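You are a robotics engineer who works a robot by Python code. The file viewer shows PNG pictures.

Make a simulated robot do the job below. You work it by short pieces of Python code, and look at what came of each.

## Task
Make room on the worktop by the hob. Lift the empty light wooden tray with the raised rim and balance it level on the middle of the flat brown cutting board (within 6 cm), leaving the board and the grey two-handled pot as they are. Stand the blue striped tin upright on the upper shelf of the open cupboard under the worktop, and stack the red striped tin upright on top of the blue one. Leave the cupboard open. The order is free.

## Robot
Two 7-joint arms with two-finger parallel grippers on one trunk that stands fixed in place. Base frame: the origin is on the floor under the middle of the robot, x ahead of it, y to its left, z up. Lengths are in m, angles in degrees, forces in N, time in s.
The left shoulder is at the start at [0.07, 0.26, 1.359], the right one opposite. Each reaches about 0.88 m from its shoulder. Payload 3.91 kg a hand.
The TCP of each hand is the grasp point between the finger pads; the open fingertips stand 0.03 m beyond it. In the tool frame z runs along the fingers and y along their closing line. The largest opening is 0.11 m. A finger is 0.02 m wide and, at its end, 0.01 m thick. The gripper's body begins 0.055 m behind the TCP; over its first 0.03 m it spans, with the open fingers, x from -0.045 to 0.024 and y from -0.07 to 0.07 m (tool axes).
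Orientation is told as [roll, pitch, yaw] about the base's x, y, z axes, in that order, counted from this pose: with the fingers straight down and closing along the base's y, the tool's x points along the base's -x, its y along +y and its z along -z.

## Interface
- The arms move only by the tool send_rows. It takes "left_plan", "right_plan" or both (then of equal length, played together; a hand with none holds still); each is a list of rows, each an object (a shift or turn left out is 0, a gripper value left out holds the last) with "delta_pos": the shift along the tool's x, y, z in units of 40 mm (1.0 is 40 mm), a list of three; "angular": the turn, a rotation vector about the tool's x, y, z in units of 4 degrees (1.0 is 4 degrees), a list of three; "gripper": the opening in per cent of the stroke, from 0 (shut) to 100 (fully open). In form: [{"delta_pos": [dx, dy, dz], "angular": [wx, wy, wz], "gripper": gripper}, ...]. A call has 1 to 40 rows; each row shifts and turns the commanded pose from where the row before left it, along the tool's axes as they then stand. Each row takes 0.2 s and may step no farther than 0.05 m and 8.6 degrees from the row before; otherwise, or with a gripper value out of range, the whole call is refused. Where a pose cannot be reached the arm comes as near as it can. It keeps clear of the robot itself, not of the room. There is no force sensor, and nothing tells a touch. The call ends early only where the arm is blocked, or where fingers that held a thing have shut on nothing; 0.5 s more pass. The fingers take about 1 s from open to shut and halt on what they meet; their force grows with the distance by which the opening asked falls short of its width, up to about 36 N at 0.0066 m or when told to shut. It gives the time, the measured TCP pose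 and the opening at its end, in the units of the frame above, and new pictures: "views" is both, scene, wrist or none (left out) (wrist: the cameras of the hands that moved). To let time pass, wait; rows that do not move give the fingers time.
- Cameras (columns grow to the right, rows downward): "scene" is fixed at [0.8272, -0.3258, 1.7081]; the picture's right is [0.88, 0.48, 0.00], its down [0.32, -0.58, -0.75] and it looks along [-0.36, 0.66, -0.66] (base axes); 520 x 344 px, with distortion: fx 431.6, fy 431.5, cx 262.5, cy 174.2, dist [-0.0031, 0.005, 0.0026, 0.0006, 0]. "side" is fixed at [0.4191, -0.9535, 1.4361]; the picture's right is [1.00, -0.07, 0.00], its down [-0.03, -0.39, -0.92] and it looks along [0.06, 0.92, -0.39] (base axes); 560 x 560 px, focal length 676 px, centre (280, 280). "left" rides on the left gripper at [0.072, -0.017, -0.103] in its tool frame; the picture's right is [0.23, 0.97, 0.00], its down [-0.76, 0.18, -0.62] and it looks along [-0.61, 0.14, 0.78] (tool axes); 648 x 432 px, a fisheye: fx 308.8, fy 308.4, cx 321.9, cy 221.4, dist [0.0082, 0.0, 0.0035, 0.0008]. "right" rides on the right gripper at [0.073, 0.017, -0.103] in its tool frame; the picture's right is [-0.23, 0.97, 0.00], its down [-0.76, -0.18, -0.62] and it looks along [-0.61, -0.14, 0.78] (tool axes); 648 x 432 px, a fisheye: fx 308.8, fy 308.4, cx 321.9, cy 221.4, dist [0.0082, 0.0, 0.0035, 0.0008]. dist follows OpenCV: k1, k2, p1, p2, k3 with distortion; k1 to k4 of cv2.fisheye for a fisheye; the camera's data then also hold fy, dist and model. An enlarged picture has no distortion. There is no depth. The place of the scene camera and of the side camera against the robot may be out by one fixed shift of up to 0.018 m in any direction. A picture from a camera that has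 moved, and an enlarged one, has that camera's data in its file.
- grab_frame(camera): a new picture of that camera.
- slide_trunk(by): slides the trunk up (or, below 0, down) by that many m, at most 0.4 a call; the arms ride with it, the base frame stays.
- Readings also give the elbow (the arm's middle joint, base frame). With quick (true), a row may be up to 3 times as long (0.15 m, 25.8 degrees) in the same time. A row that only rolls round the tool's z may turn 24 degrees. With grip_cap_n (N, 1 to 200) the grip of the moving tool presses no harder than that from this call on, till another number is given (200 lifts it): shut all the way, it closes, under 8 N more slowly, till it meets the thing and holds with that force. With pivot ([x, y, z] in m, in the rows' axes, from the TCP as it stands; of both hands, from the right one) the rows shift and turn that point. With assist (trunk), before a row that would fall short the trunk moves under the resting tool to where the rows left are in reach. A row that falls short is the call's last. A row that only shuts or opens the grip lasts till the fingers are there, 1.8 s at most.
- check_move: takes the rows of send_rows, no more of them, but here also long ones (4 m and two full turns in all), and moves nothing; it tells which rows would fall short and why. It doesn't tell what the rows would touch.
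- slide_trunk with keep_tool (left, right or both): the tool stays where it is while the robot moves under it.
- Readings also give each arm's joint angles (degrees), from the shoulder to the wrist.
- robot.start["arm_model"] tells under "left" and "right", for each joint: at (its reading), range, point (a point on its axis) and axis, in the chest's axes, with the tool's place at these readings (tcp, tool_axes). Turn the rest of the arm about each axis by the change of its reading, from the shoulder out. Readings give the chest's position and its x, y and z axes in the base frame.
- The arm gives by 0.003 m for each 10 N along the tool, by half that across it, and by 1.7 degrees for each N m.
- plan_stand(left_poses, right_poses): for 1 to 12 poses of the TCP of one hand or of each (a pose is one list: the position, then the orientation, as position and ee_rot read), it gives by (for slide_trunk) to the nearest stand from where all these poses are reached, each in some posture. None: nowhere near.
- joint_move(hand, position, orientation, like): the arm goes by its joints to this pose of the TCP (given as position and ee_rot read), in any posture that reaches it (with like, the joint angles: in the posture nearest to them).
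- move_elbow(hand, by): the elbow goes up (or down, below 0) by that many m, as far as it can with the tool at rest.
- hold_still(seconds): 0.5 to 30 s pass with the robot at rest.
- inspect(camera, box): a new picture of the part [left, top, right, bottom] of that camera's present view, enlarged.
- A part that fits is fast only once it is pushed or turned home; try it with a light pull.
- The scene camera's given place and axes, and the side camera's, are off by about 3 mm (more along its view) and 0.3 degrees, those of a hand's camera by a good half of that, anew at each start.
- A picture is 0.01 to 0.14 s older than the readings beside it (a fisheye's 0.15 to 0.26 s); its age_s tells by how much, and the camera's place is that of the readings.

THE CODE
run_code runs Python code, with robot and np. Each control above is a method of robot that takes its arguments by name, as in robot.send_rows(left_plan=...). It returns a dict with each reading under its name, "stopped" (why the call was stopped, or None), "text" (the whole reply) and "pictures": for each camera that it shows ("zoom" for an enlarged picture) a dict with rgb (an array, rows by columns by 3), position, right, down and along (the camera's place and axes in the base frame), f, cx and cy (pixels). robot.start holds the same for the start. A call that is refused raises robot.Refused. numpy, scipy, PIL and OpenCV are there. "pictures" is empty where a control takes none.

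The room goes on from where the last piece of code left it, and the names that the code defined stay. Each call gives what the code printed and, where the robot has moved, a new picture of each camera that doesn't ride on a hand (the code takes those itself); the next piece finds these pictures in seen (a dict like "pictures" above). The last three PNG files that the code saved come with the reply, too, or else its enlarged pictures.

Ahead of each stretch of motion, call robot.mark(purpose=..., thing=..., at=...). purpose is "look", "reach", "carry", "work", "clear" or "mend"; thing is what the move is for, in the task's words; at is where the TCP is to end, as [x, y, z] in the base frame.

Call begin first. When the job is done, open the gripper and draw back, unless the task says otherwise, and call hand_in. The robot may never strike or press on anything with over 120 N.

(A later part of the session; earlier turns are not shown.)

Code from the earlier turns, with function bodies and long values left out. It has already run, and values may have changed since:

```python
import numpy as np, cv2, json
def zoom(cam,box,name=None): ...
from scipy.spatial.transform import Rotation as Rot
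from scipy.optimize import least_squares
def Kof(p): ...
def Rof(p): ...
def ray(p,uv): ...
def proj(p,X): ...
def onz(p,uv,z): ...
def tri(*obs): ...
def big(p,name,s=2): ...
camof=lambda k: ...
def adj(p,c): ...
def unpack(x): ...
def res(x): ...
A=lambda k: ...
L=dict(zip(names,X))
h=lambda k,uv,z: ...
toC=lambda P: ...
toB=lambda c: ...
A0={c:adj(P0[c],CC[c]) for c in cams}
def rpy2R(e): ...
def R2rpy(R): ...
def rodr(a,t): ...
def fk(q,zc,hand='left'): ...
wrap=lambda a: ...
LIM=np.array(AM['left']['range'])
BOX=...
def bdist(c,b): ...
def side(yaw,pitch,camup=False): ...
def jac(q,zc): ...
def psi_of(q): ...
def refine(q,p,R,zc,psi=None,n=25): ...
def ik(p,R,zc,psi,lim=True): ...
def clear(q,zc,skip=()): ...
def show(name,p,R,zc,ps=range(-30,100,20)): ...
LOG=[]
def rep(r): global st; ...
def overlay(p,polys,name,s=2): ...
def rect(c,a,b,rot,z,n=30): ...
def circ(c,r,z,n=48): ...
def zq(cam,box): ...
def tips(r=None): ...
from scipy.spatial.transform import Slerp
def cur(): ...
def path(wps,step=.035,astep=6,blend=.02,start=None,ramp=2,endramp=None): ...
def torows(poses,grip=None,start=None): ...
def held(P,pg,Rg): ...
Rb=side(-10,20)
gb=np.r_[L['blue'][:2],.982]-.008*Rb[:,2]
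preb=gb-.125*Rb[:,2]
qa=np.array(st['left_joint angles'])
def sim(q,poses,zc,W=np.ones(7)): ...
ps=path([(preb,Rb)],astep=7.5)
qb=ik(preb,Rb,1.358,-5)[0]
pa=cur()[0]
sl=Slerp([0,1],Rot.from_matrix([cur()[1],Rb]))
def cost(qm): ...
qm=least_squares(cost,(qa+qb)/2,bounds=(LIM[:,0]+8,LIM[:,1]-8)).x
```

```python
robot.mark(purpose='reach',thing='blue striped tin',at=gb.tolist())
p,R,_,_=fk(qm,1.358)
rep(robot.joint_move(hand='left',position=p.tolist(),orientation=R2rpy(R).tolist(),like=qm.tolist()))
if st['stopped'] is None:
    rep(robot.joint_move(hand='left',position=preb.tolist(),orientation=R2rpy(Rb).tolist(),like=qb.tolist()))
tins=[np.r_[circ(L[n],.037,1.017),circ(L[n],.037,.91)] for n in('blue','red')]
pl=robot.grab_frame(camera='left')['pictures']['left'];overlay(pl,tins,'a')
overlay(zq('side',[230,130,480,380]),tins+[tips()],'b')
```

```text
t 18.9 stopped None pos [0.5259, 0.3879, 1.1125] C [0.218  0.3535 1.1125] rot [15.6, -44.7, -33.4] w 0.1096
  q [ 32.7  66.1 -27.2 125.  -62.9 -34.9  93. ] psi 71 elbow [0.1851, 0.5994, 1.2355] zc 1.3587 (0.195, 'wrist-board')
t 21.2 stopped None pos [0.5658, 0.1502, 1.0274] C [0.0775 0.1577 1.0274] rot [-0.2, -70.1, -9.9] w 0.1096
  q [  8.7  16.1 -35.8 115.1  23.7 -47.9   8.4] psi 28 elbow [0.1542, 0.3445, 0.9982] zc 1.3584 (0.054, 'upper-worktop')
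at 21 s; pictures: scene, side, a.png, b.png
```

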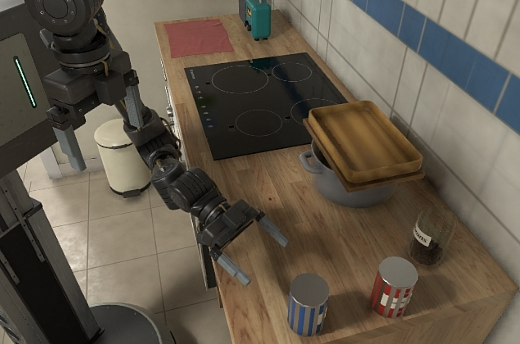

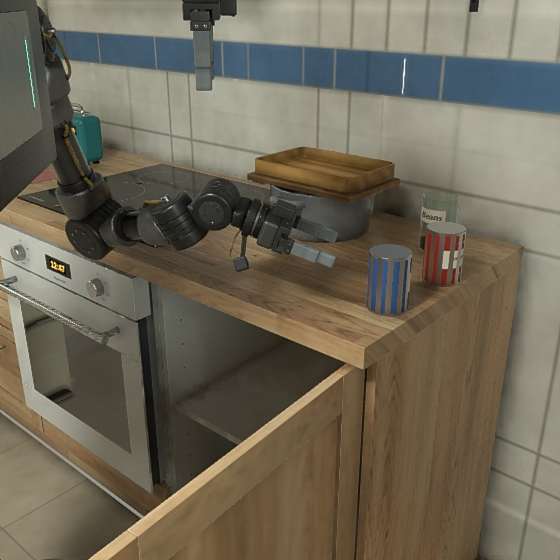

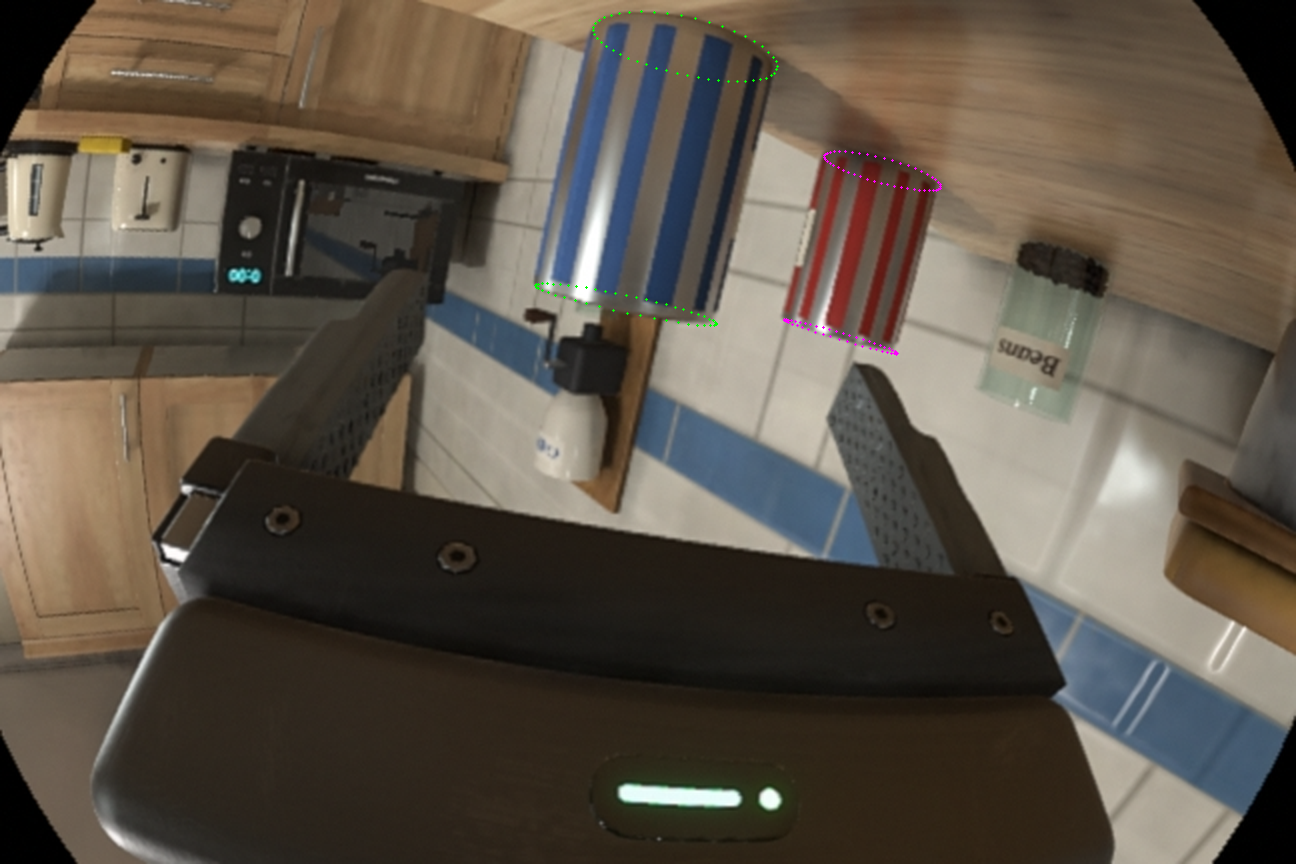

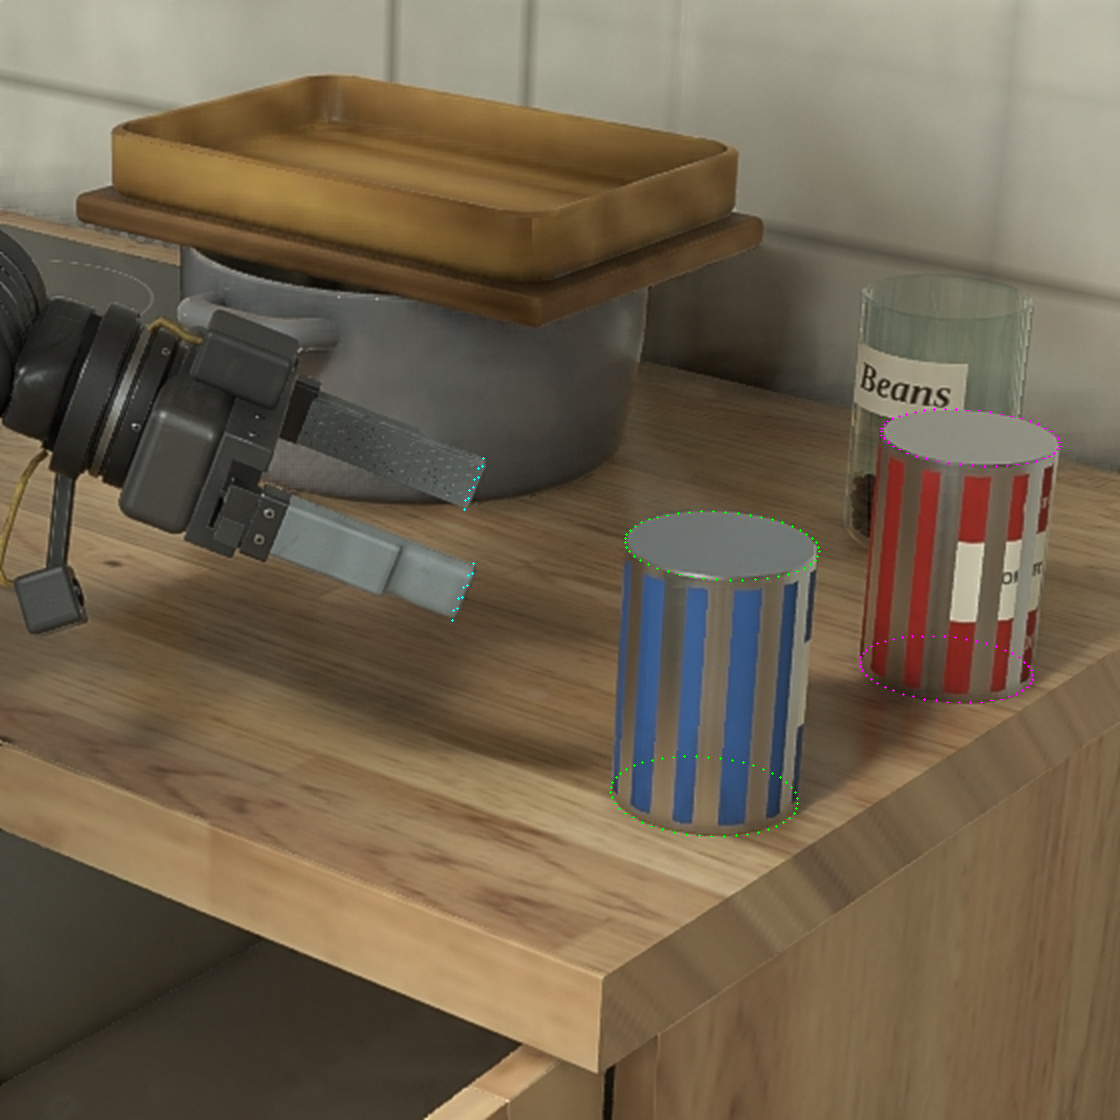

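```python
print('chest corner',tri((A0['scene'],(84,123)),(A0['side'],(57,159))))
qc=np.array(st['left_joint angles'])
def simrep(q,wps,zc,name='',every=3,**k):
    p,R,_,_=fk(q,zc);ps=path(wps,start=(p,R),**k);qs=sim(q,ps,zc)
    cl=min(clear(x,zc,('cam','body')) for x in qs)
    print(name,len(ps),np.round(qs[-1]),'psi',round(psi_of(qs[-1])),'elbowC',np.round(toC(fk(qs[-1],zc)[2][3]),3),cl,'limit margin',np.round(np.minimum(np.array(qs)-LIM[:,0],LIM[:,1]-np.array(qs)).min(0)))
    return qs[-1]
for qs_ in(qc,ik(preb,Rb,1.358,5)[0]):
  for v,yaw,zc in((.22,0,1.12),(.2,10,1.12),(.28,0,1.12),(.22,0,1.18)):
    print('---',v,yaw,zc)
    q=simrep(qs_,[(gb,Rb)],1.358,'grasp')
    q=simrep(q,[(gb+[-.01,0,.04],Rb),(toB([-.075,v-.03,1.02]),Rb),(toB([-.075,v-.03,.90]),Rb)],1.358,'out')
    q=simrep(q,[(toB([-.06,v-.03,.63]),Rb),(toB([.15,v,.615]),side(yaw,20)),(toB([.15,v,.592]),side(yaw,20))],zc,'in')
big(zq('side',[0,20,260,280]),'a')
```

```text
chest corner (array([0.1336, 0.167 , 1.1793]), array([0.0015, 0.0015]))
--- 0.22 0 1.12
grasp 6 [ 22.  10. -34.  87.  13. -36.  18.] psi 27 elbowC [-0.043  0.503  1.02 ] (0.05, 'upper-worktop') limit margin [ 76.  33. 111.  31.  61.  68. 154.]
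out 14 [ -7.   9. -53. 104.  44. -22.  -2.] psi 0 elbowC [-0.187  0.63   0.981] (0.053, 'upper-worktop') limit margin [ 59.  27.  94.  20.  32.  68. 148.]
in 10 [  6.  19. -39.  79.  28. -15.  27.] psi 42 elbowC [-0.075  0.615  0.761] (-0.031, 'upper-handle') limit margin [ 60.  33.  94.  42.  41.  94. 145.]
--- 0.2 10 1.12
grasp 6 [ 22.  10. -34.  87.  13. -36.  18.] psi 27 elbowC [-0.043  0.503  1.02 ] (0.05, 'upper-worktop') limit margin [ 76.  33. 111.  31.  61.  68. 154.]
out 14 [ -4.   7. -54. 102.  45. -23.  -2.] psi 2 elbowC [-0.185  0.61   0.979] (0.053, 'upper-worktop') limit margin [ 62.  25.  93.  23.  31.  68. 148.]
in 10 [  8.  10. -38.  74.  38. -17.  21.] psi 27 elbowC [-0.104  0.564  0.752] (0.016, 'upper-handle') limit margin [ 62.  31.  94.  44.  40.  93. 151.]
--- 0.28 0 1.12
grasp 6 [ 22.  10. -34.  87.  13. -36.  18.] psi 27 elbowC [-0.043  0.503  1.02 ] (0.05, 'upper-worktop') limit margin [ 76.  33. 111.  31.  61.  68. 154.]
out 15 [-14.  15. -50. 111.  42. -19.  -2.] psi -6 elbowC [-0.194  0.69   0.993] (0.052, 'upper-worktop') limit margin [ 51.  31.  97.  12.  35.  68. 148.]
in 10 [ -0.  25. -37.  86.  28. -14.  28.] psi 53 elbowC [-0.077  0.671  0.769] (-0.042, 'fore-handle') limit margin [ 52.  38.  97.  35.  43.  96. 144.]
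--- 0.22 0 1.18
grasp 6 [ 22.  10. -34.  87.  13. -36.  18.] psi 27 elbowC [-0.043  0.503  1.02 ] (0.05, 'upper-worktop') limit margin [ 76.  33. 111.  31.  61.  68. 154.]
out 14 [ -7.   9. -53. 104.  44. -22.  -2.] psi 0 elbowC [-0.187  0.63   0.981] (0.053, 'upper-worktop') limit margin [ 59.  27.  94.  20.  32.  68. 148.]
in 12 [  9.  14. -40.  62.  28.  -4.  30.] psi 39 elbowC [-0.086  0.581  0.816] (0.025, 'fore-oven') limit margin [ 59.  32.  94.  42.  41.  94. 142.]
--- 0.22 0 1.12
grasp 6 [ 17.  -1. -18.  87.   6. -34.   3.] psi 6 elbowC [-0.104  0.477  1.006] (0.06, 'fore-worktop') limit margin [ 69.  22. 128.  31.  74.  69. 169.]
out 14 [-16.  -1. -34. 105.  26. -18. -11.] psi -23 elbowC [-0.269  0.627  0.988] (0.066, 'fore-worktop') limit margin [ 49.  16. 112.  20.  51.  71. 144.]
in 10 [  1.   9. -19.  80.  15. -11.  12.] psi 19 elbowC [-0.134  0.597  0.745] (0.021, 'upper-handle') limit margin [ 50.  22. 113.  40.  58.  98. 160.]
--- 0.2 10 1.12
grasp 6 [ 17.  -1. -18.  87.   6. -34.   3.] psi 6 elbowC [-0.104  0.477  1.006] (0.06, 'fore-worktop') limit margin [ 69.  22. 128.  31.  74.  69. 169.]
out 14 [-14.  -3. -35. 103.  27. -18. -11.] psi -21 elbowC [-0.265  0.607  0.986] (0.066, 'fore-worktop') limit margin [ 52.  14. 111.  22.  49.  71. 144.]
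in 10 [  4.   1. -18.  76.  26. -11.   7.] psi 4 elbowC [-0.16   0.545  0.744] (0.073, 'upper-handle') limit margin [ 53.  21. 112.  43.  57.  98. 163.]
--- 0.28 0 1.12
grasp 6 [ 17.  -1. -18.  87.   6. -34.   3.] psi 6 elbowC [-0.104  0.477  1.006] (0.06, 'fore-worktop') limit margin [ 69.  22. 128.  31.  74.  69. 169.]
out 15 [-24.   4. -31. 112.  23. -17.  -9.] psi -29 elbowC [-0.279  0.684  1.001] (0.066, 'fore-worktop') limit margin [ 41.  20. 115.  12.  57.  70. 148.]
in 10 [ -6.  14. -16.  87.  13. -11.  15.] psi 29 elbowC [-0.141  0.652  0.75 ] (0.004, 'fore-handle') limit margin [ 43.  27. 117.  34.  62.  99. 157.]
--- 0.22 0 1.18
grasp 6 [ 17.  -1. -18.  87.   6. -34.   3.] psi 6 elbowC [-0.104  0.477  1.006] (0.06, 'fore-worktop') limit margin [ 69.  22. 128.  31.  74.  69. 169.]
out 14 [-16.  -1. -34. 105.  26. -18. -11.] psi -23 elbowC [-0.269  0.627  0.988] (0.066, 'fore-worktop') limit margin [ 49.  16. 112.  20.  51.  71. 144.]
in 12 [  4.   7. -19.  64.  15.   1.  14.] psi 17 elbowC [-0.129  0.57   0.806] (0.053, 'upper-handle') limit margin [ 50.  22. 113.  41.  58.  98. 158.]
at 21 s; pictures: a.png
```

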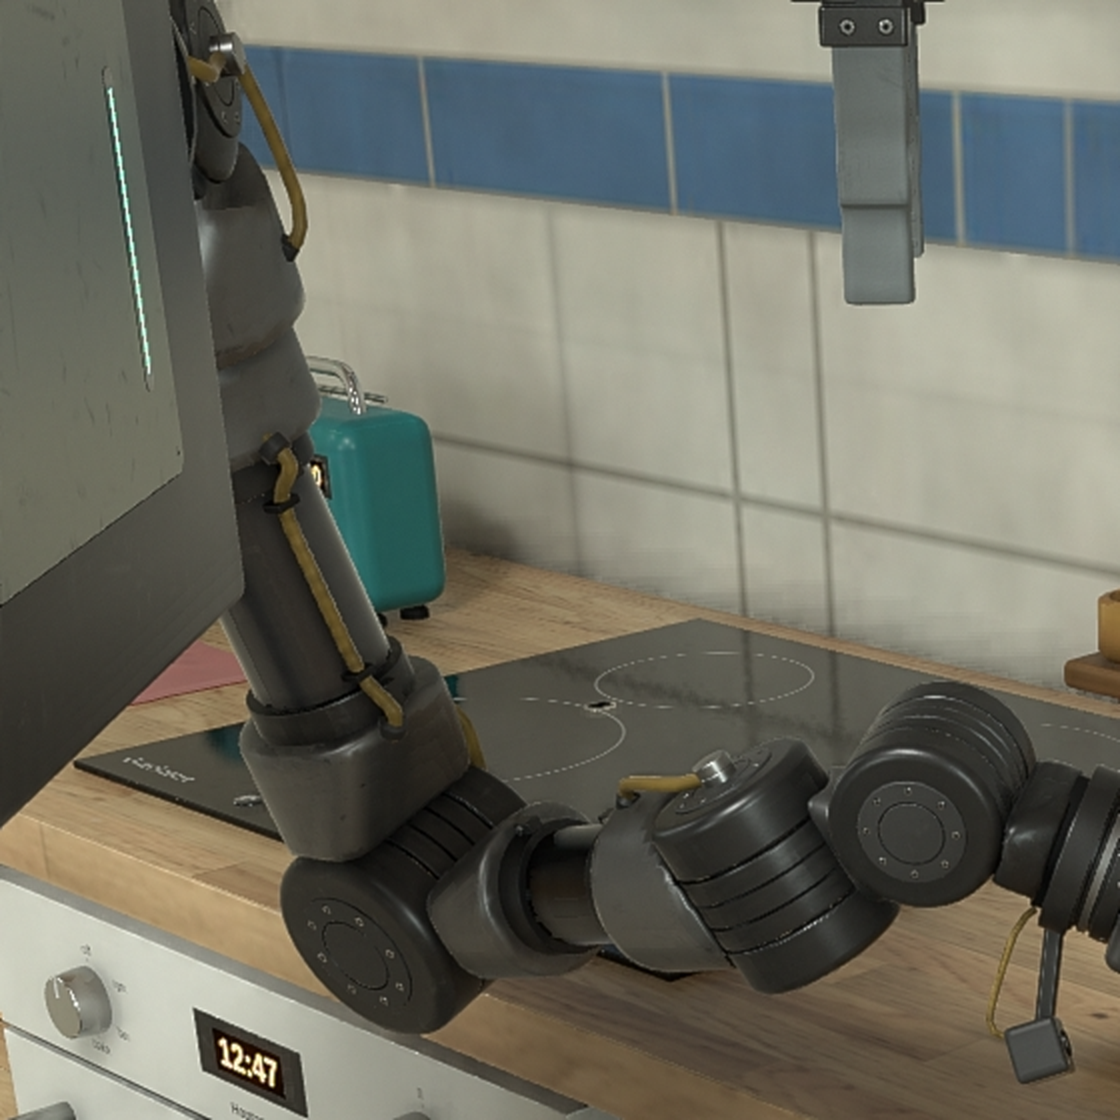

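```python
r=rep(robot.move_elbow(hand='left',by=-0.025));print(r['text'][:200])
```

```text
t 22.0 stopped None pos [0.5661, 0.1506, 1.0266] C [0.078  0.1578 1.0266] rot [0.0, -70.0, -10.2] w 0.1096
  q [  4.7   9.1 -26.4 115.3  16.4 -47.2   3.2] psi 16 elbow [0.1298, 0.3057, 0.986] zc 1.3589 (0.081, 'upper-worktop')
time: 22.0
left_position: [0.5661, 0.1506, 1.0266]
left_ee_rot: [0.0, -70.0, -10.2]
left_gripper_width: 0.1096
left_joint angles: [4.7, 9.1, -26.4, 115.3, 16.4, -47.2, 3.2]
left_elbow: [0.1298, 0.3057
at 22 s; pictures: scene, side
```

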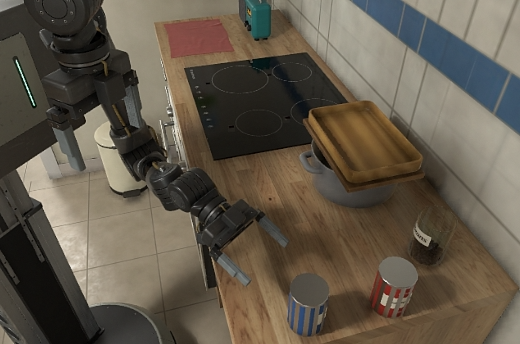

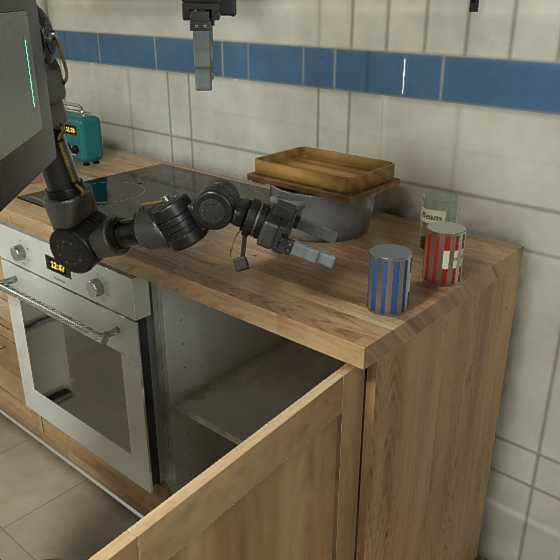

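```python
ps=path([(gb,Rb)],step=.028);rows=torows(ps)
c=robot.check_move(left_plan=rows)['text'];print(len(rows),c)
if c.startswith('every'):
    rep(robot.send_rows(left_plan=rows))
    if st['stopped'] is None and np.linalg.norm(cur()[0]-gb)<.004:
        rep(robot.send_rows(left_plan=[{'gripper':0}]))
pg_b,Rg_b=cur()
pl_b=robot.grab_frame(camera='left')['pictures']['left'];overlay(pl_b,tins,'a')
overlay(zq('side',[270,170,480,380]),tins+[tips()],'b')
```

```text
7 every row is in reach
t 24.5 stopped None pos [0.6821, 0.1323, 0.9861] C [0.1467 0.0626 0.9861] rot [-0.3, -70.1, -9.8] w 0.1096
  q [ 19.1   4.5 -24.5  87.2   8.6 -34.9  10.4] psi 16 elbow [0.2189, 0.2778, 1.01] zc 1.3579 (0.058, 'fore-worktop')
t 25.8 stopped None pos [0.6837, 0.1312, 0.986] C [0.1471 0.0607 0.986 ] rot [-0.1, -70.2, -9.6] w 0.0736
  q [ 19.1   4.2 -24.7  87.1   9.2 -34.9  10. ] psi 15 elbow [0.2263, 0.2772, 1.008] zc 1.3579 (0.059, 'fore-worktop')
at 26 s; pictures: scene, side, a.png, b.png
```

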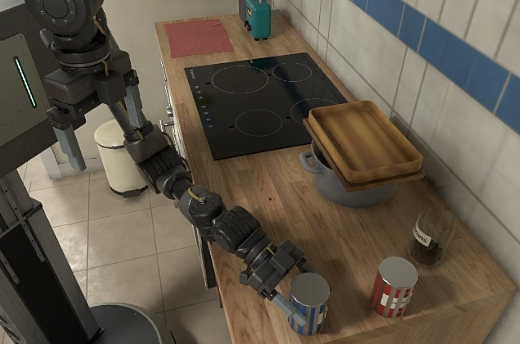

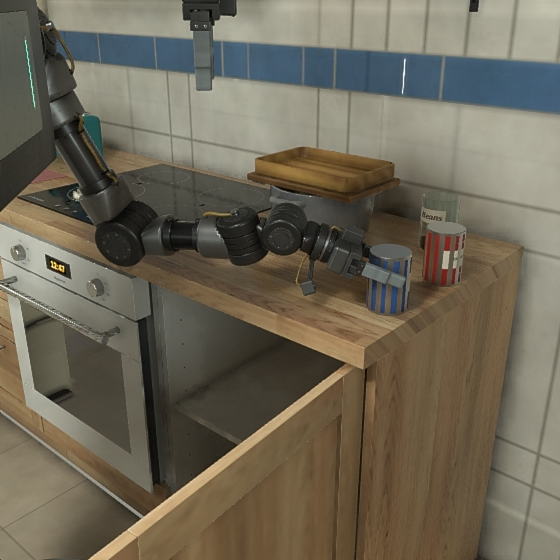

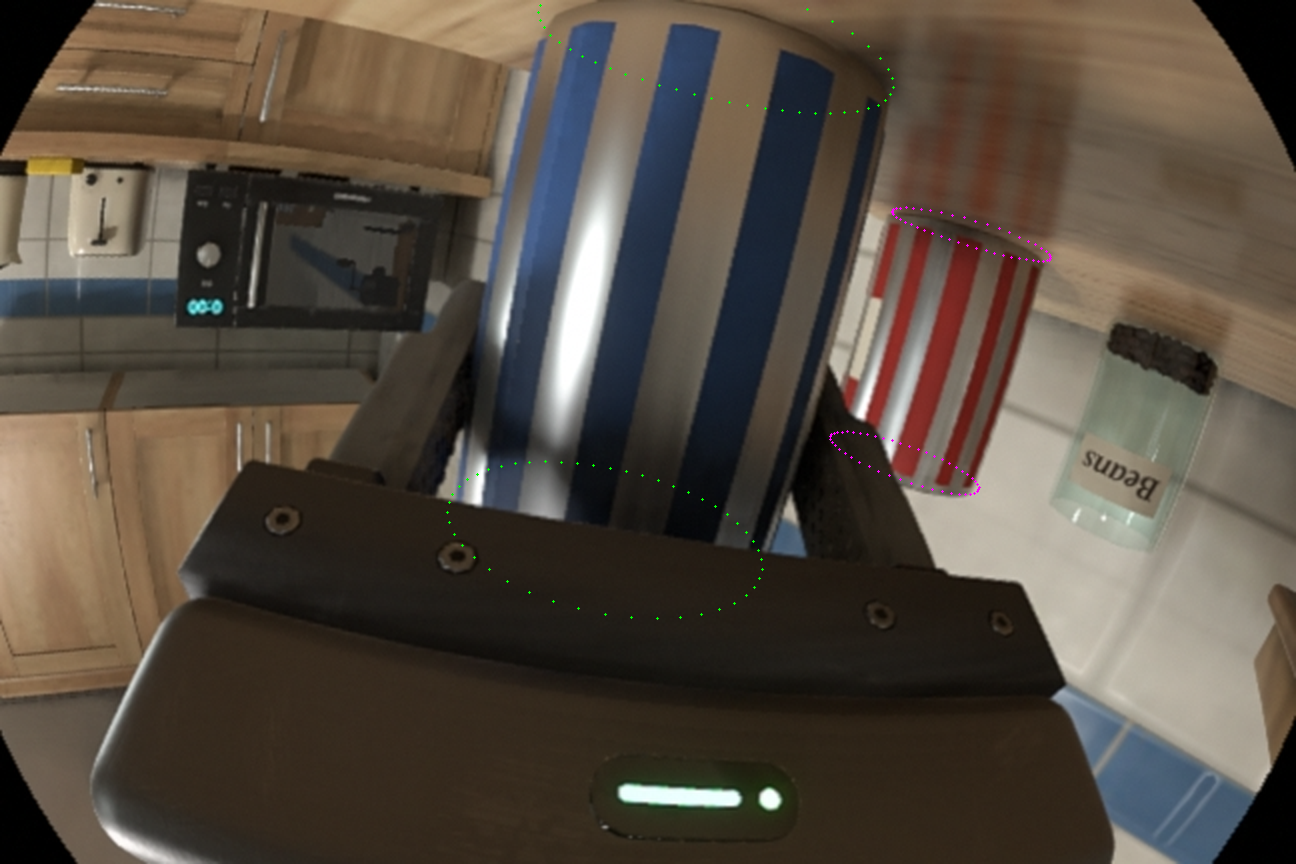

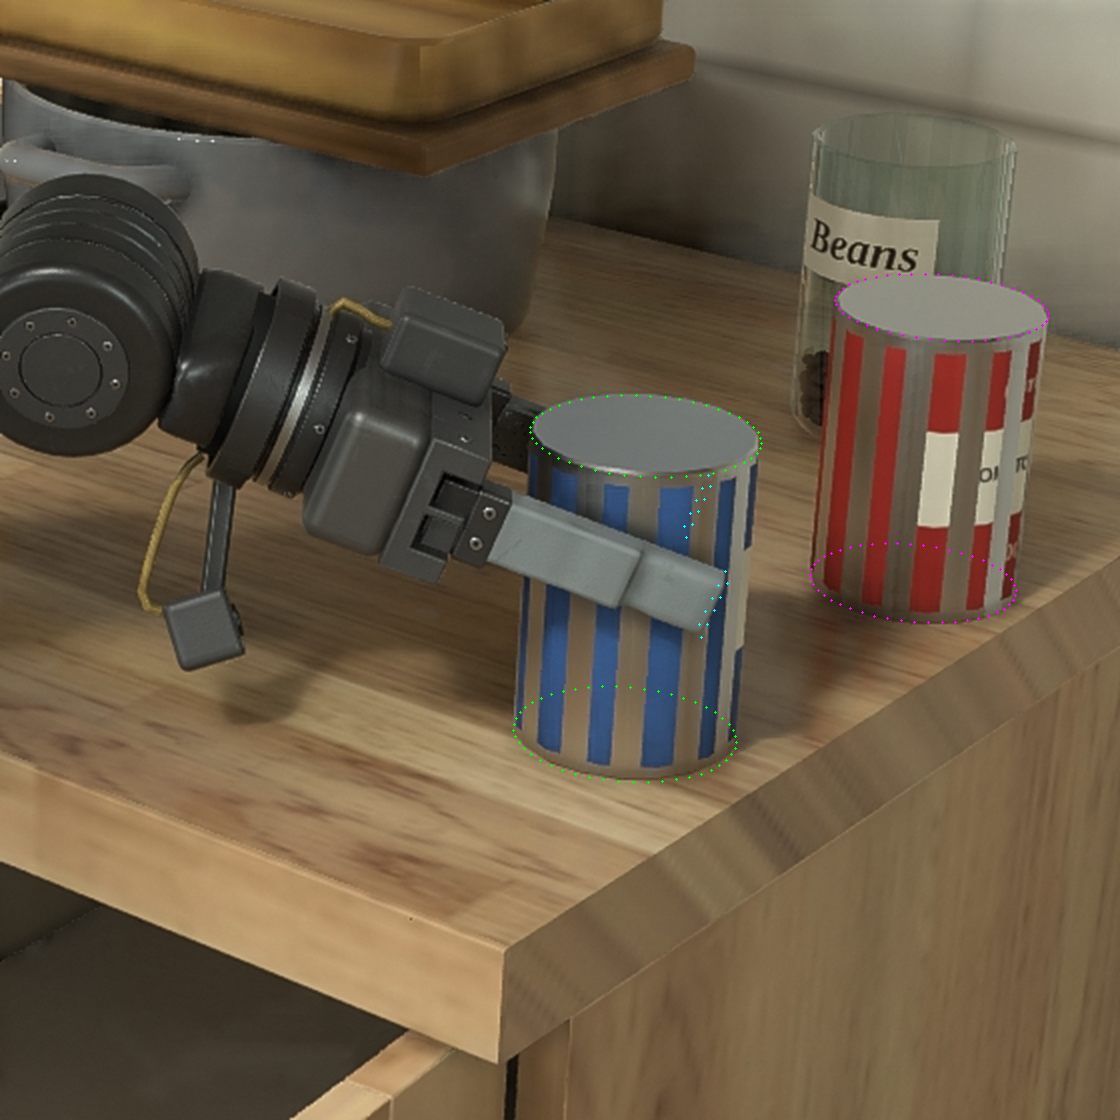

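```python
def cyl(c,a,r,hl):
    b=np.cross(a,[.3,.5,.8]);b/=np.linalg.norm(b);d=np.cross(a,b);t=np.linspace(0,2*np.pi,16,endpoint=False)[:,None]
    ring=r*(np.cos(t)*b+np.sin(t)*d);return np.r_[c+ring+hl*a,c+ring,c+ring-hl*a]
def clear(q,zc,skip=(),all_=False):
    p,R,pt,ax=fk(q,zc);t=np.linspace(0,1,13)[:,None]
    parts={'upper':(pt[1]+t*(pt[3]-pt[1]),.055),'elbow':(cyl(pt[3],ax[3],.046,.058),0),'fore':(pt[3]+t*(pt[4]-pt[3]),.05),'j5':(cyl(pt[4],ax[4],.042,.05),0),'j6':(cyl(pt[5],ax[5],.042,.048),0),'cam':(np.array([p+R@[.08,-.018,-.113]]),.018),
    'body':(np.array([p+R@[x,y,z] for x in(-.03,.024) for y in(-.07,.07) for z in(-.055,-.1)]),.0)}
    out=[]
    for k,(P,r) in parts.items():
        if k in skip:continue
        c=toC(P)
        out.append(min((round(float(bdist(c,b).min()-r),3),k+'-'+n) for n,b in BOX.items()))
    return out if all_ else min(out)
def simrep(q,wps,zc,name='',**k):
    p,R,_,_=fk(q,zc);ps=path(wps,start=(p,R),**k);qs=sim(q,ps,zc)
    cl=sorted(min(c) for c in zip(*[clear(x,zc,('cam','body'),True) for x in qs]))[:3]
    if name:print(name,np.round(qs[-1]),'psi',round(psi_of(qs[-1])),'elbowC',np.round(toC(fk(qs[-1],zc)[2][3]),3),cl,'lim',np.round(np.minimum(np.array(qs)-LIM[:,0],LIM[:,1]-np.array(qs)).min()))
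    return qs[-1]
qc=np.array(st['left_joint angles'])
for v,yaw,zc in((.22,10,1.12),(.25,20,1.12),(.28,25,1.12),(.25,20,1.17),(.28,25,1.17),(.30,30,1.15)):
    print('---',v,yaw,zc)
    q=simrep(qc,[(gb+[-.01,0,.04],Rb),(toB([-.08,v-.03,1.025]),side(0,20)),(toB([-.08,v-.03,.88]),side(0,20))],1.358,'out')
    simrep(q,[(toB([.15,v,.615]),side(yaw,20)),(toB([.15,v,.592]),side(yaw,20))],zc,'in')
    simrep(q,[(toB([-.06,v-.03,.72]),side(0,20)),(toB([.15,v,.712]),side(yaw,20))],zc,'stack')
    print('side px',proj(A0['side'],[toB([.155,v,z]) for z in(.517,.623,.73)]).round().tolist())
```

```text
--- 0.22 10 1.12
out [-12.  -2. -45.  97.  46. -13.  -7.] psi -20 elbowC [-0.259  0.602  0.984] [(0.064, 'elbow-worktop'), (0.067, 'j5-worktop'), (0.068, 'fore-worktop')] lim 14.0
in [  4.   8. -29.  78.  33. -15.  16.] psi 19 elbowC [-0.129  0.578  0.746] [(0.018, 'elbow-handle'), (0.033, 'upper-handle'), (0.038, 'fore-handle')] lim 22.0
stack [  3.  11. -28. 102.  38. -35.   2.] psi 19 elbowC [-0.122  0.592  0.747] [(0.007, 'elbow-handle'), (0.02, 'upper-handle'), (0.025, 'fore-handle')] lim 21.0
side px [[312.0, 448.0], [313.0, 407.0], [314.0, 363.0]]
--- 0.25 20 1.12
out [-16.   1. -44. 101.  45. -13.  -7.] psi -24 elbowC [-0.263  0.631  0.987] [(0.063, 'elbow-worktop'), (0.067, 'j5-worktop'), (0.068, 'fore-worktop')] lim 16.0
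in [  2.   4. -25.  78.  42. -14.  12.] psi 9 elbowC [-0.158  0.569  0.743] [(0.052, 'elbow-handle'), (0.062, 'upper-handle'), (0.067, 'fore-handle')] lim 24.0
stack [  1.   4. -25. 103.  49. -32.  -7.] psi 8 elbowC [-0.159  0.574  0.742] [(0.032, 'j6-worktop'), (0.05, 'elbow-handle'), (0.058, 'j5-worktop')] lim 23.0
side px [[302.0, 442.0], [302.0, 402.0], [303.0, 358.0]]
--- 0.28 25 1.12
out [-19.   3. -43. 105.  44. -12.  -7.] psi -28 elbowC [-0.268  0.661  0.993] [(0.063, 'elbow-worktop'), (0.067, 'j5-worktop'), (0.068, 'fore-worktop')] lim 14.0
in [ -1.   3. -23.  81.  45. -14.  10.] psi 5 elbowC [-0.174  0.576  0.741] [(0.065, 'elbow-handle'), (0.071, 'upper-handle'), (0.076, 'fore-handle')] lim 26.0
stack [ -2.   3. -23. 106.  52. -30. -10.] psi 3 elbowC [-0.177  0.578  0.741] [(0.031, 'j6-worktop'), (0.064, 'j5-worktop'), (0.068, 'elbow-handle')] lim 24.0
side px [[291.0, 437.0], [292.0, 397.0], [292.0, 353.0]]
--- 0.25 20 1.17
out [-16.   1. -44. 101.  45. -13.  -7.] psi -24 elbowC [-0.263  0.631  0.987] [(0.063, 'elbow-worktop'), (0.067, 'j5-worktop'), (0.068, 'fore-worktop')] lim 16.0
in [  4.   2. -25.  64.  40.  -5.  18.] psi 7 elbowC [-0.155  0.547  0.795] [(0.063, 'elbow-handle'), (0.08, 'upper-handle'), (0.085, 'fore-handle')] lim 24.0
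stack [  0.   5. -26.  94.  45. -25.   2.] psi 9 elbowC [-0.158  0.58   0.792] [(0.03, 'j6-worktop'), (0.05, 'elbow-handle'), (0.051, 'j5-worktop')] lim 24.0
side px [[302.0, 442.0], [302.0, 402.0], [303.0, 358.0]]
--- 0.28 25 1.17
out [-19.   3. -43. 105.  44. -12.  -7.] psi -28 elbowC [-0.268  0.661  0.993] [(0.063, 'elbow-worktop'), (0.067, 'j5-worktop'), (0.068, 'fore-worktop')] lim 14.0
in [  2.   1. -22.  67.  43.  -5.  17.] psi 4 elbowC [-0.169  0.556  0.793] [(0.071, 'elbow-handle'), (0.086, 'upper-handle'), (0.091, 'fore-handle')] lim 24.0
stack [ -2.   4. -23.  96.  49. -24.  -1.] psi 5 elbowC [-0.175  0.585  0.791] [(0.032, 'j6-worktop'), (0.058, 'j5-worktop'), (0.064, 'elbow-handle')] lim 27.0
side px [[291.0, 437.0], [292.0, 397.0], [292.0, 353.0]]
--- 0.3 30 1.15
out [-22.   5. -42. 107.  43. -11.  -7.] psi -32 elbowC [-0.27   0.68   0.998] [(0.062, 'elbow-worktop'), (0.067, 'j5-worktop'), (0.068, 'fore-worktop')] lim 11.0
in [ -1.   0. -20.  73.  47.  -8.  13.] psi 0 elbowC [-0.183  0.562  0.771] [(0.082, 'elbow-handle'), (0.09, 'upper-handle'), (0.095, 'fore-handle')] lim 23.0
stack [ -3.   1. -21. 101.  54. -25.  -7.] psi 0 elbowC [-0.191  0.578  0.771] [(0.034, 'j6-worktop'), (0.065, 'j5-worktop'), (0.076, 'fore-worktop')] lim 24.0
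side px [[284.0, 433.0], [285.0, 393.0], [285.0, 350.0]]
at 26 s; pictures: none, as the robot has not moved
```

```python
Rin=side(30,20);spot=np.array([.155,.30])
robot.mark(purpose='carry',thing='blue striped tin',at=toB([*spot,.591]).tolist())
p,R=cur()
ps=path([(p+[-.004,0,.045],Rb),(toB([-.09,.26,1.03]),side(2,20)),(toB([-.09,.265,.875]),side(4,20))],step=.036,blend=.018)
print(np.round([toC(x[0]) for x in ps],3).tolist())
rows=torows(ps);c=robot.check_move(left_plan=rows)['text'];print(len(rows),c)
if c.startswith('every'):
    rep(robot.send_rows(left_plan=rows))
def line(a,b,n=40):return toB(np.linspace(a,b,n))
cup=lambda zs:[np.r_[line([.073,.036,zs],[.073,.578,zs]),line([.073,.036,zs],[.58,.036,zs]),line([.073,.578,zs],[.58,.578,zs])],line([0,0,.872],[0,.6,.872])]
pl1=robot.grab_frame(camera='left')['pictures']['left'];overlay(pl1,cup(.5165),'a')
print([clear(np.array(st['left_joint angles']),z) for z in(1.35,1.3,1.25,1.2,1.15,1.12)])
```

```text
[[0.146, 0.061, 0.997], [0.143, 0.064, 1.017], [0.127, 0.078, 1.03], [0.101, 0.099, 1.031], [0.075, 0.121, 1.031], [0.05, 0.143, 1.031], [0.024, 0.165, 1.03], [-0.002, 0.186, 1.03], [-0.028, 0.208, 1.03], [-0.054, 0.23, 1.03], [-0.078, 0.25, 1.028], [-0.089, 0.26, 1.009], [-0.09, 0.262, 0.976], [-0.09, 0.263, 0.942], [-0.09, 0.264, 0.909], [-0.09, 0.265, 0.886], [-0.09, 0.265, 0.875]]
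17 every row is in reach
t 27.7 stopped stopped in row 8 (left hand): the held thing left the tool; the commanded pose is now the measured one pos [0.5165, 0.1151, 1.0351] C [0.0178 0.1679 1.0351] rot [0.1, -69.8, -3.6] w 0.0001
  q [ -0.7  -1.4 -35.3 120.4  44.2 -43.9 -23.6] psi -2 elbow [0.0923, 0.2326, 0.9833] zc 1.3581 (0.141, 'elbow-worktop')
[(0.095, 'cam-worktop'), (0.059, 'body-worktop'), (0.009, 'body-worktop'), (0.0, 'body-worktop'), (0.0, 'body-worktop'), (0.0, 'body-worktop')]
at 28 s; pictures: scene, side, a.png
```

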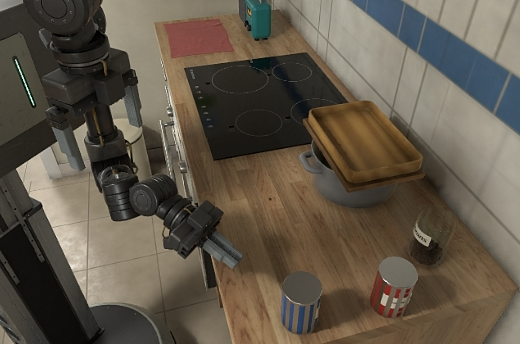

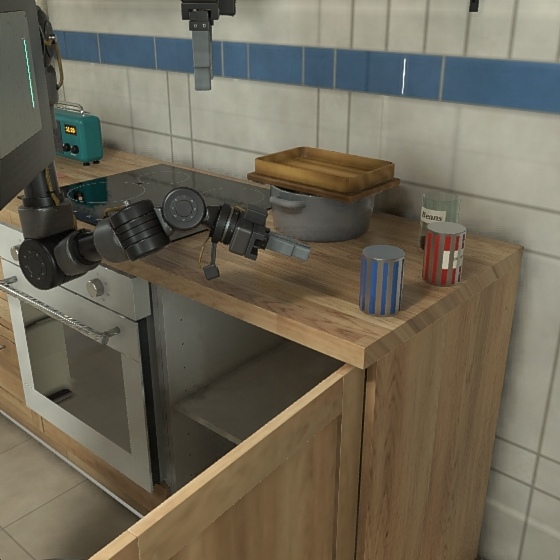

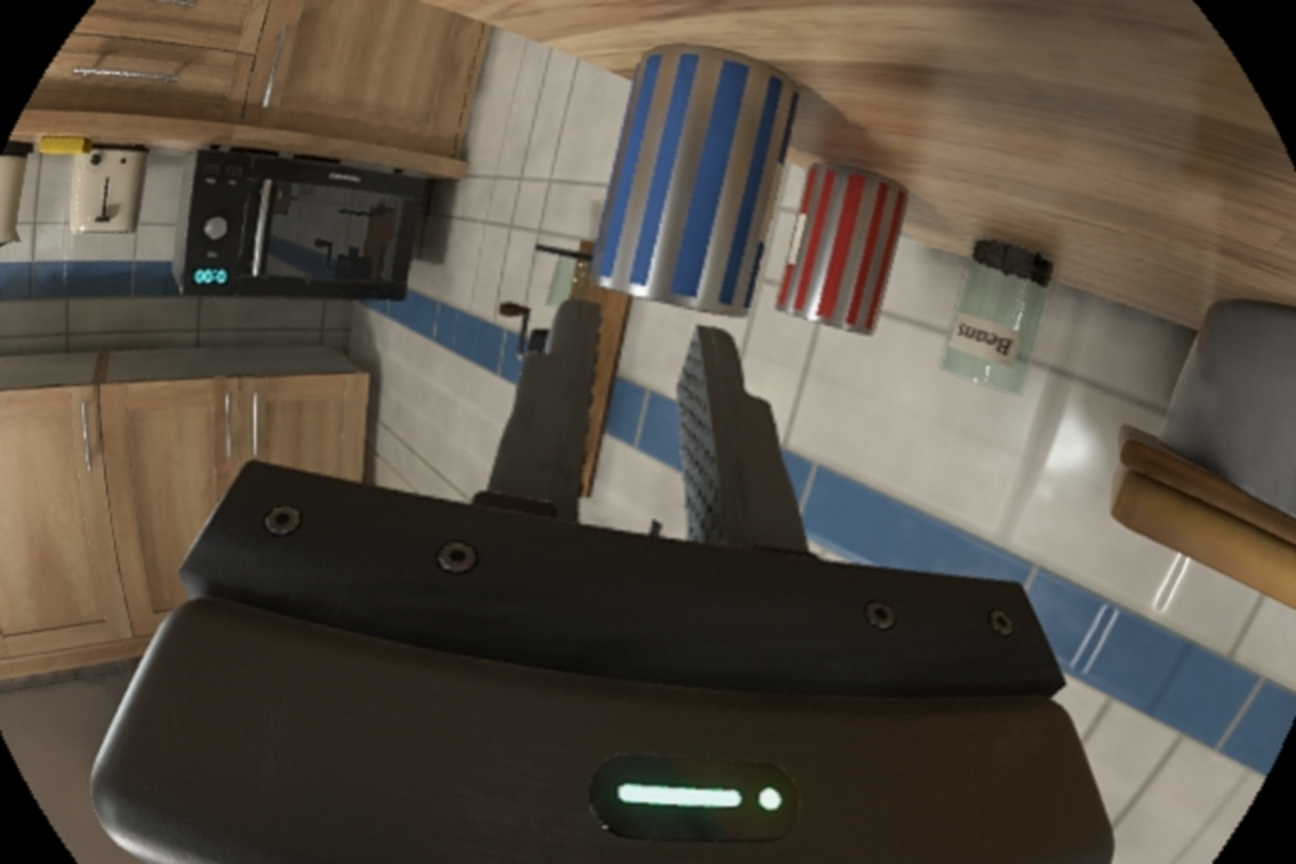

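```python
print(LOG[-2]['text'][:300]);print(LOG[-1]['text'][:400])
z1=zq('scene',[260,255,350,344]);overlay(z1,tins,'a')
z2=zq('side',[335,230,435,330]);overlay(z2,tins,'b')
overlay(pl_b,[tips(LOG[-2])],'c')
```

```text
time: 25.8
left_position: [0.6837, 0.1312, 0.986]
left_ee_rot: [-0.1, -70.2, -9.6]
left_gripper_width: 0.0736
left_joint angles: [19.1, 4.2, -24.7, 87.1, 9.2, -34.9, 10.0]
left_elbow: [0.2263, 0.2772, 1.008]
right_position: [0.3871, 0.0225, 1.3416]
right_ee_rot: [-0.1, 0.0, 0.1]
right_gripper_width:
time: 27.7
left_position: [0.5165, 0.1151, 1.0351]
left_ee_rot: [0.1, -69.8, -3.6]
left_gripper_width: 0.0001
left_joint angles: [-0.7, -1.4, -35.3, 120.4, 44.2, -43.9, -23.6]
left_elbow: [0.0923, 0.2326, 0.9833]
right_position: [0.3845, 0.0213, 1.3434]
right_ee_rot: [-0.1, -0.1, 0.1]
right_gripper_width: 0.1101
right_joint angles: [151.7, -4.2, -119.0, 106.9, -36.0, 49.2, -150.4]
right_elbow: [0.
at 28 s; pictures: a.png, b.png, c.png
```

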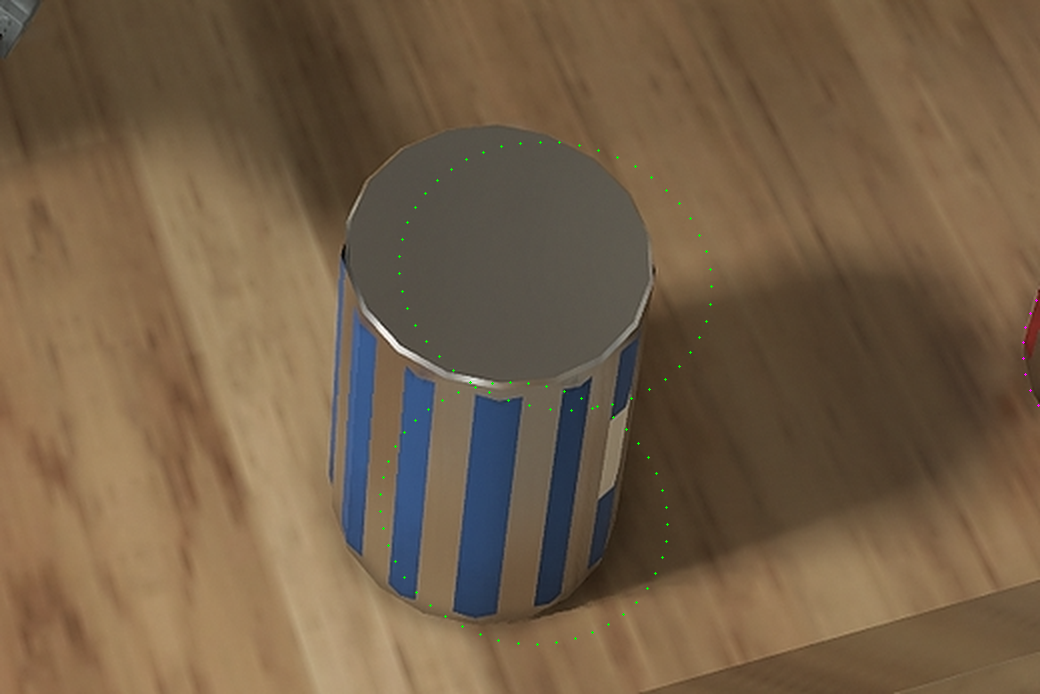

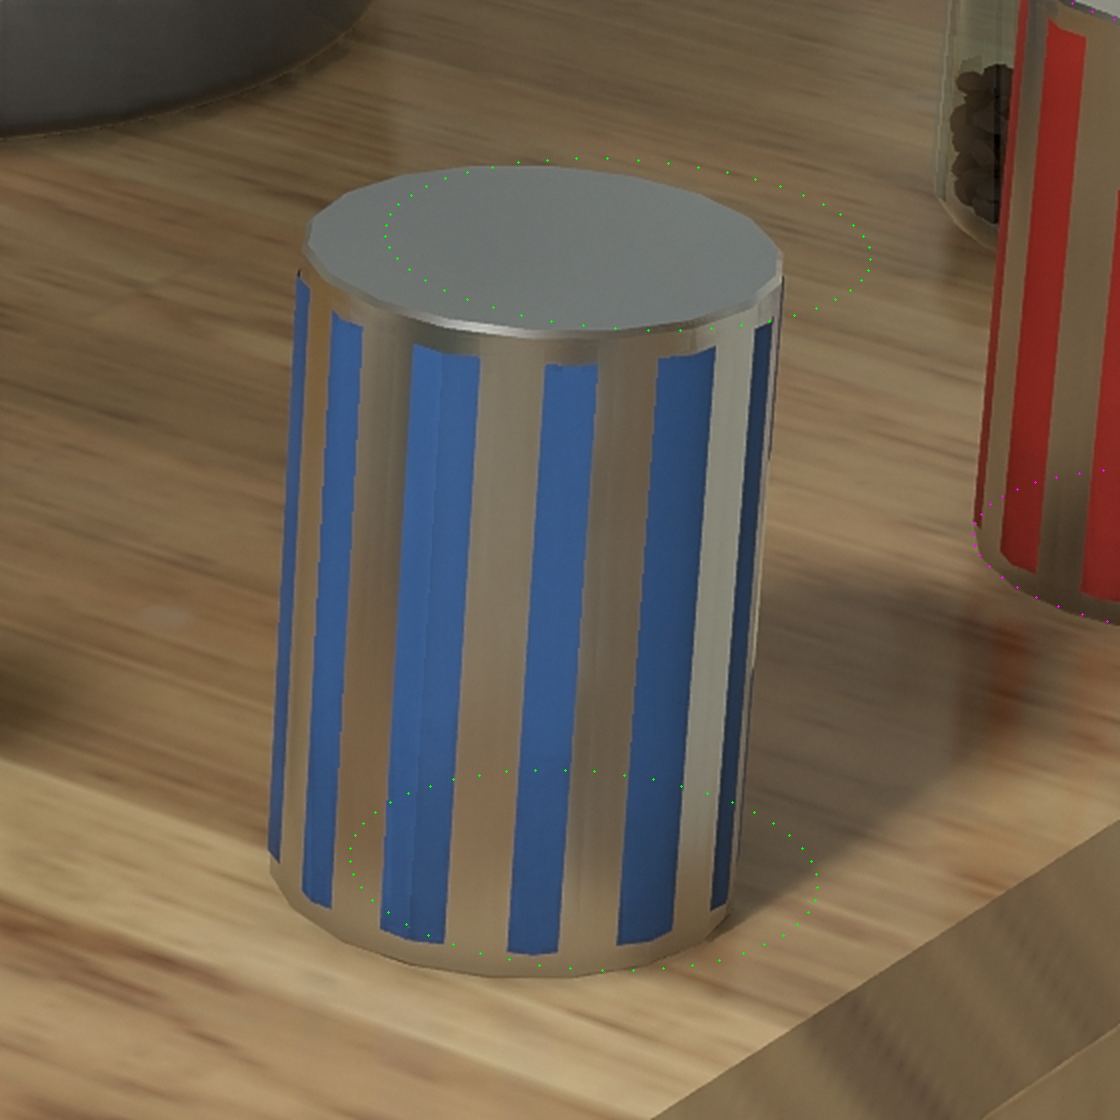

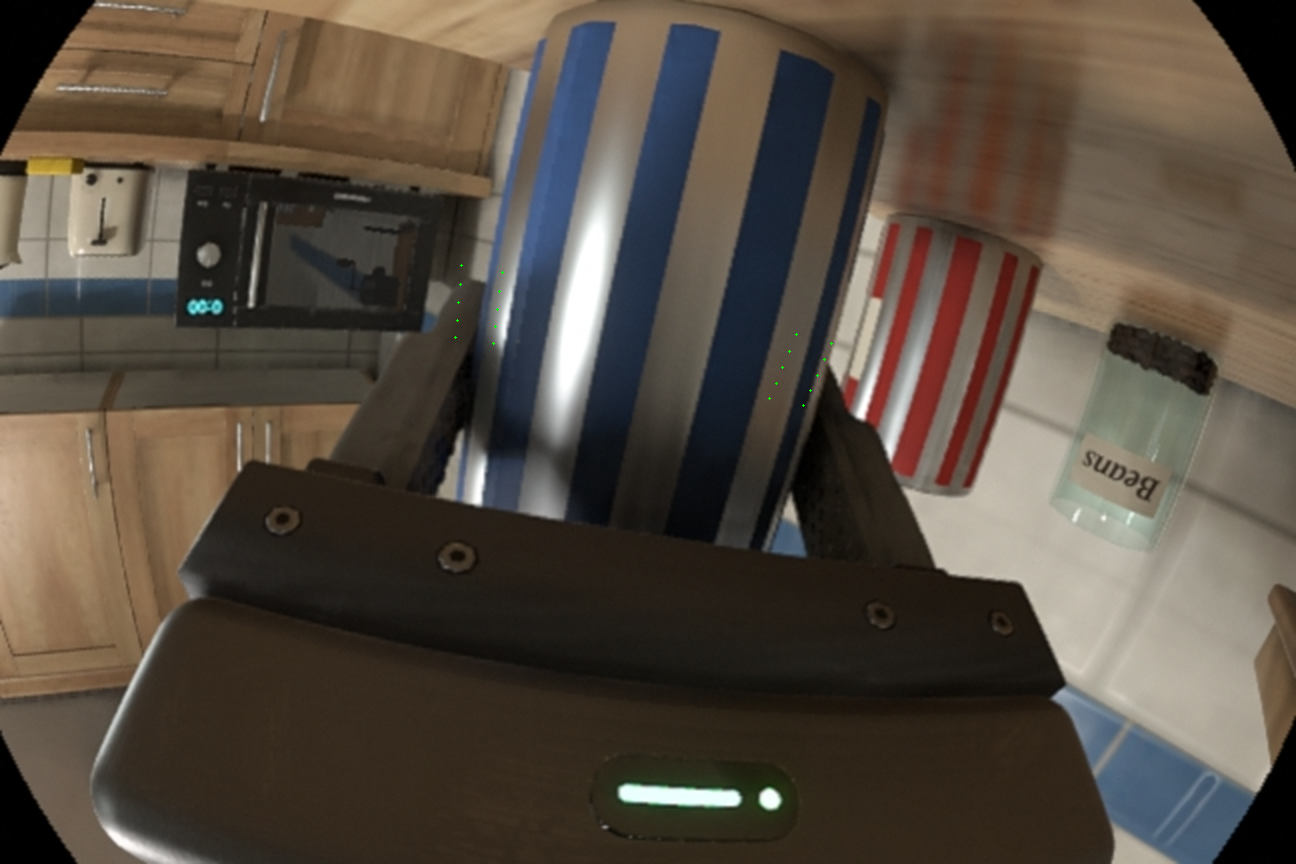

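```python
b2,e=tri((z1,(500/2,256/2)),(z2,(543/2,250/2)));print(b2,e,toC(b2))
L['blue']=b2
Rb2=side(-6,20);gb=np.r_[b2[:2],.983]-.001*Rb2[:,2]
robot.mark(purpose='mend',thing='blue striped tin',at=gb.tolist())
ps=path([(gb-.095*Rb2[:,2],Rb2)],step=.012);rows=torows(ps,{0:100})
rep(robot.send_rows(left_plan=rows))
if st['left_gripper_width']>.105:
    rep(robot.send_rows(left_plan=torows(path([(gb,Rb2)],step=.026))))
    if st['stopped'] is None and np.linalg.norm(cur()[0]-gb)<.004:
        rep(robot.send_rows(left_plan=[{'gripper':0}]))
        rep(robot.send_rows(left_plan=[{'gripper':0}]*3))
tins=[np.r_[circ(L[n],.0365,1.017),circ(L[n],.0365,.911)] for n in('blue','red')]
pg_b,Rg_b=cur()
pl_b=robot.grab_frame(camera='left')['pictures']['left'];overlay(pl_b,tins,'a')
overlay(zq('side',[300,210,440,350]),tins+[tips()],'b')
overlay(zq('scene',[240,245,350,344]),tins+[tips()],'c')
```

```text
[0.6763 0.1266 1.0168] [0.0002 0.0002] [0.1386 0.0627 1.0168]
t 30.4 stopped None pos [0.5857, 0.1365, 1.0114] C [0.0818 0.1339 1.0114] rot [-0.9, -69.9, -5.2] w 0.1099
  q [  7.4   5.6 -30.3 108.9  26.2 -44.   -1.7] psi 13 elbow [0.1439, 0.2816, 0.9881] zc 1.3584 (0.073, 'elbow-worktop')
t 32.0 stopped None pos [0.6765, 0.1265, 0.9828] C [0.1387 0.0624 0.9828] rot [1.0, -70.1, -7.0] w 0.1099
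  q [ 18.5   2.5 -27.3  87.   17.6 -35.1   6.3] psi 14 elbow [0.216, 0.2638, 1.0079] zc 1.3584 (0.061, 'j5-worktop')
t 33.3 stopped None pos [0.676, 0.1262, 0.9829] C [0.1381 0.0626 0.9829] rot [0.9, -70.1, -6.9] w 0.0727
  q [ 18.4   2.5 -27.3  87.1  17.6 -35.1   6.3] psi 14 elbow [0.216, 0.2638, 1.0079] zc 1.3584 (0.061, 'j5-worktop')
t 34.0 stopped None pos [0.676, 0.1262, 0.9829] C [0.1381 0.0626 0.9829] rot [0.9, -70.1, -6.9] w 0.0727
  q [ 18.4   2.5 -27.3  87.1  17.6 -35.1   6.4] psi 14 elbow [0.216, 0.2638, 1.0079] zc 1.3584 (0.061, 'j5-worktop')
at 34 s; pictures: scene, side, a.png, b.png, c.png
```

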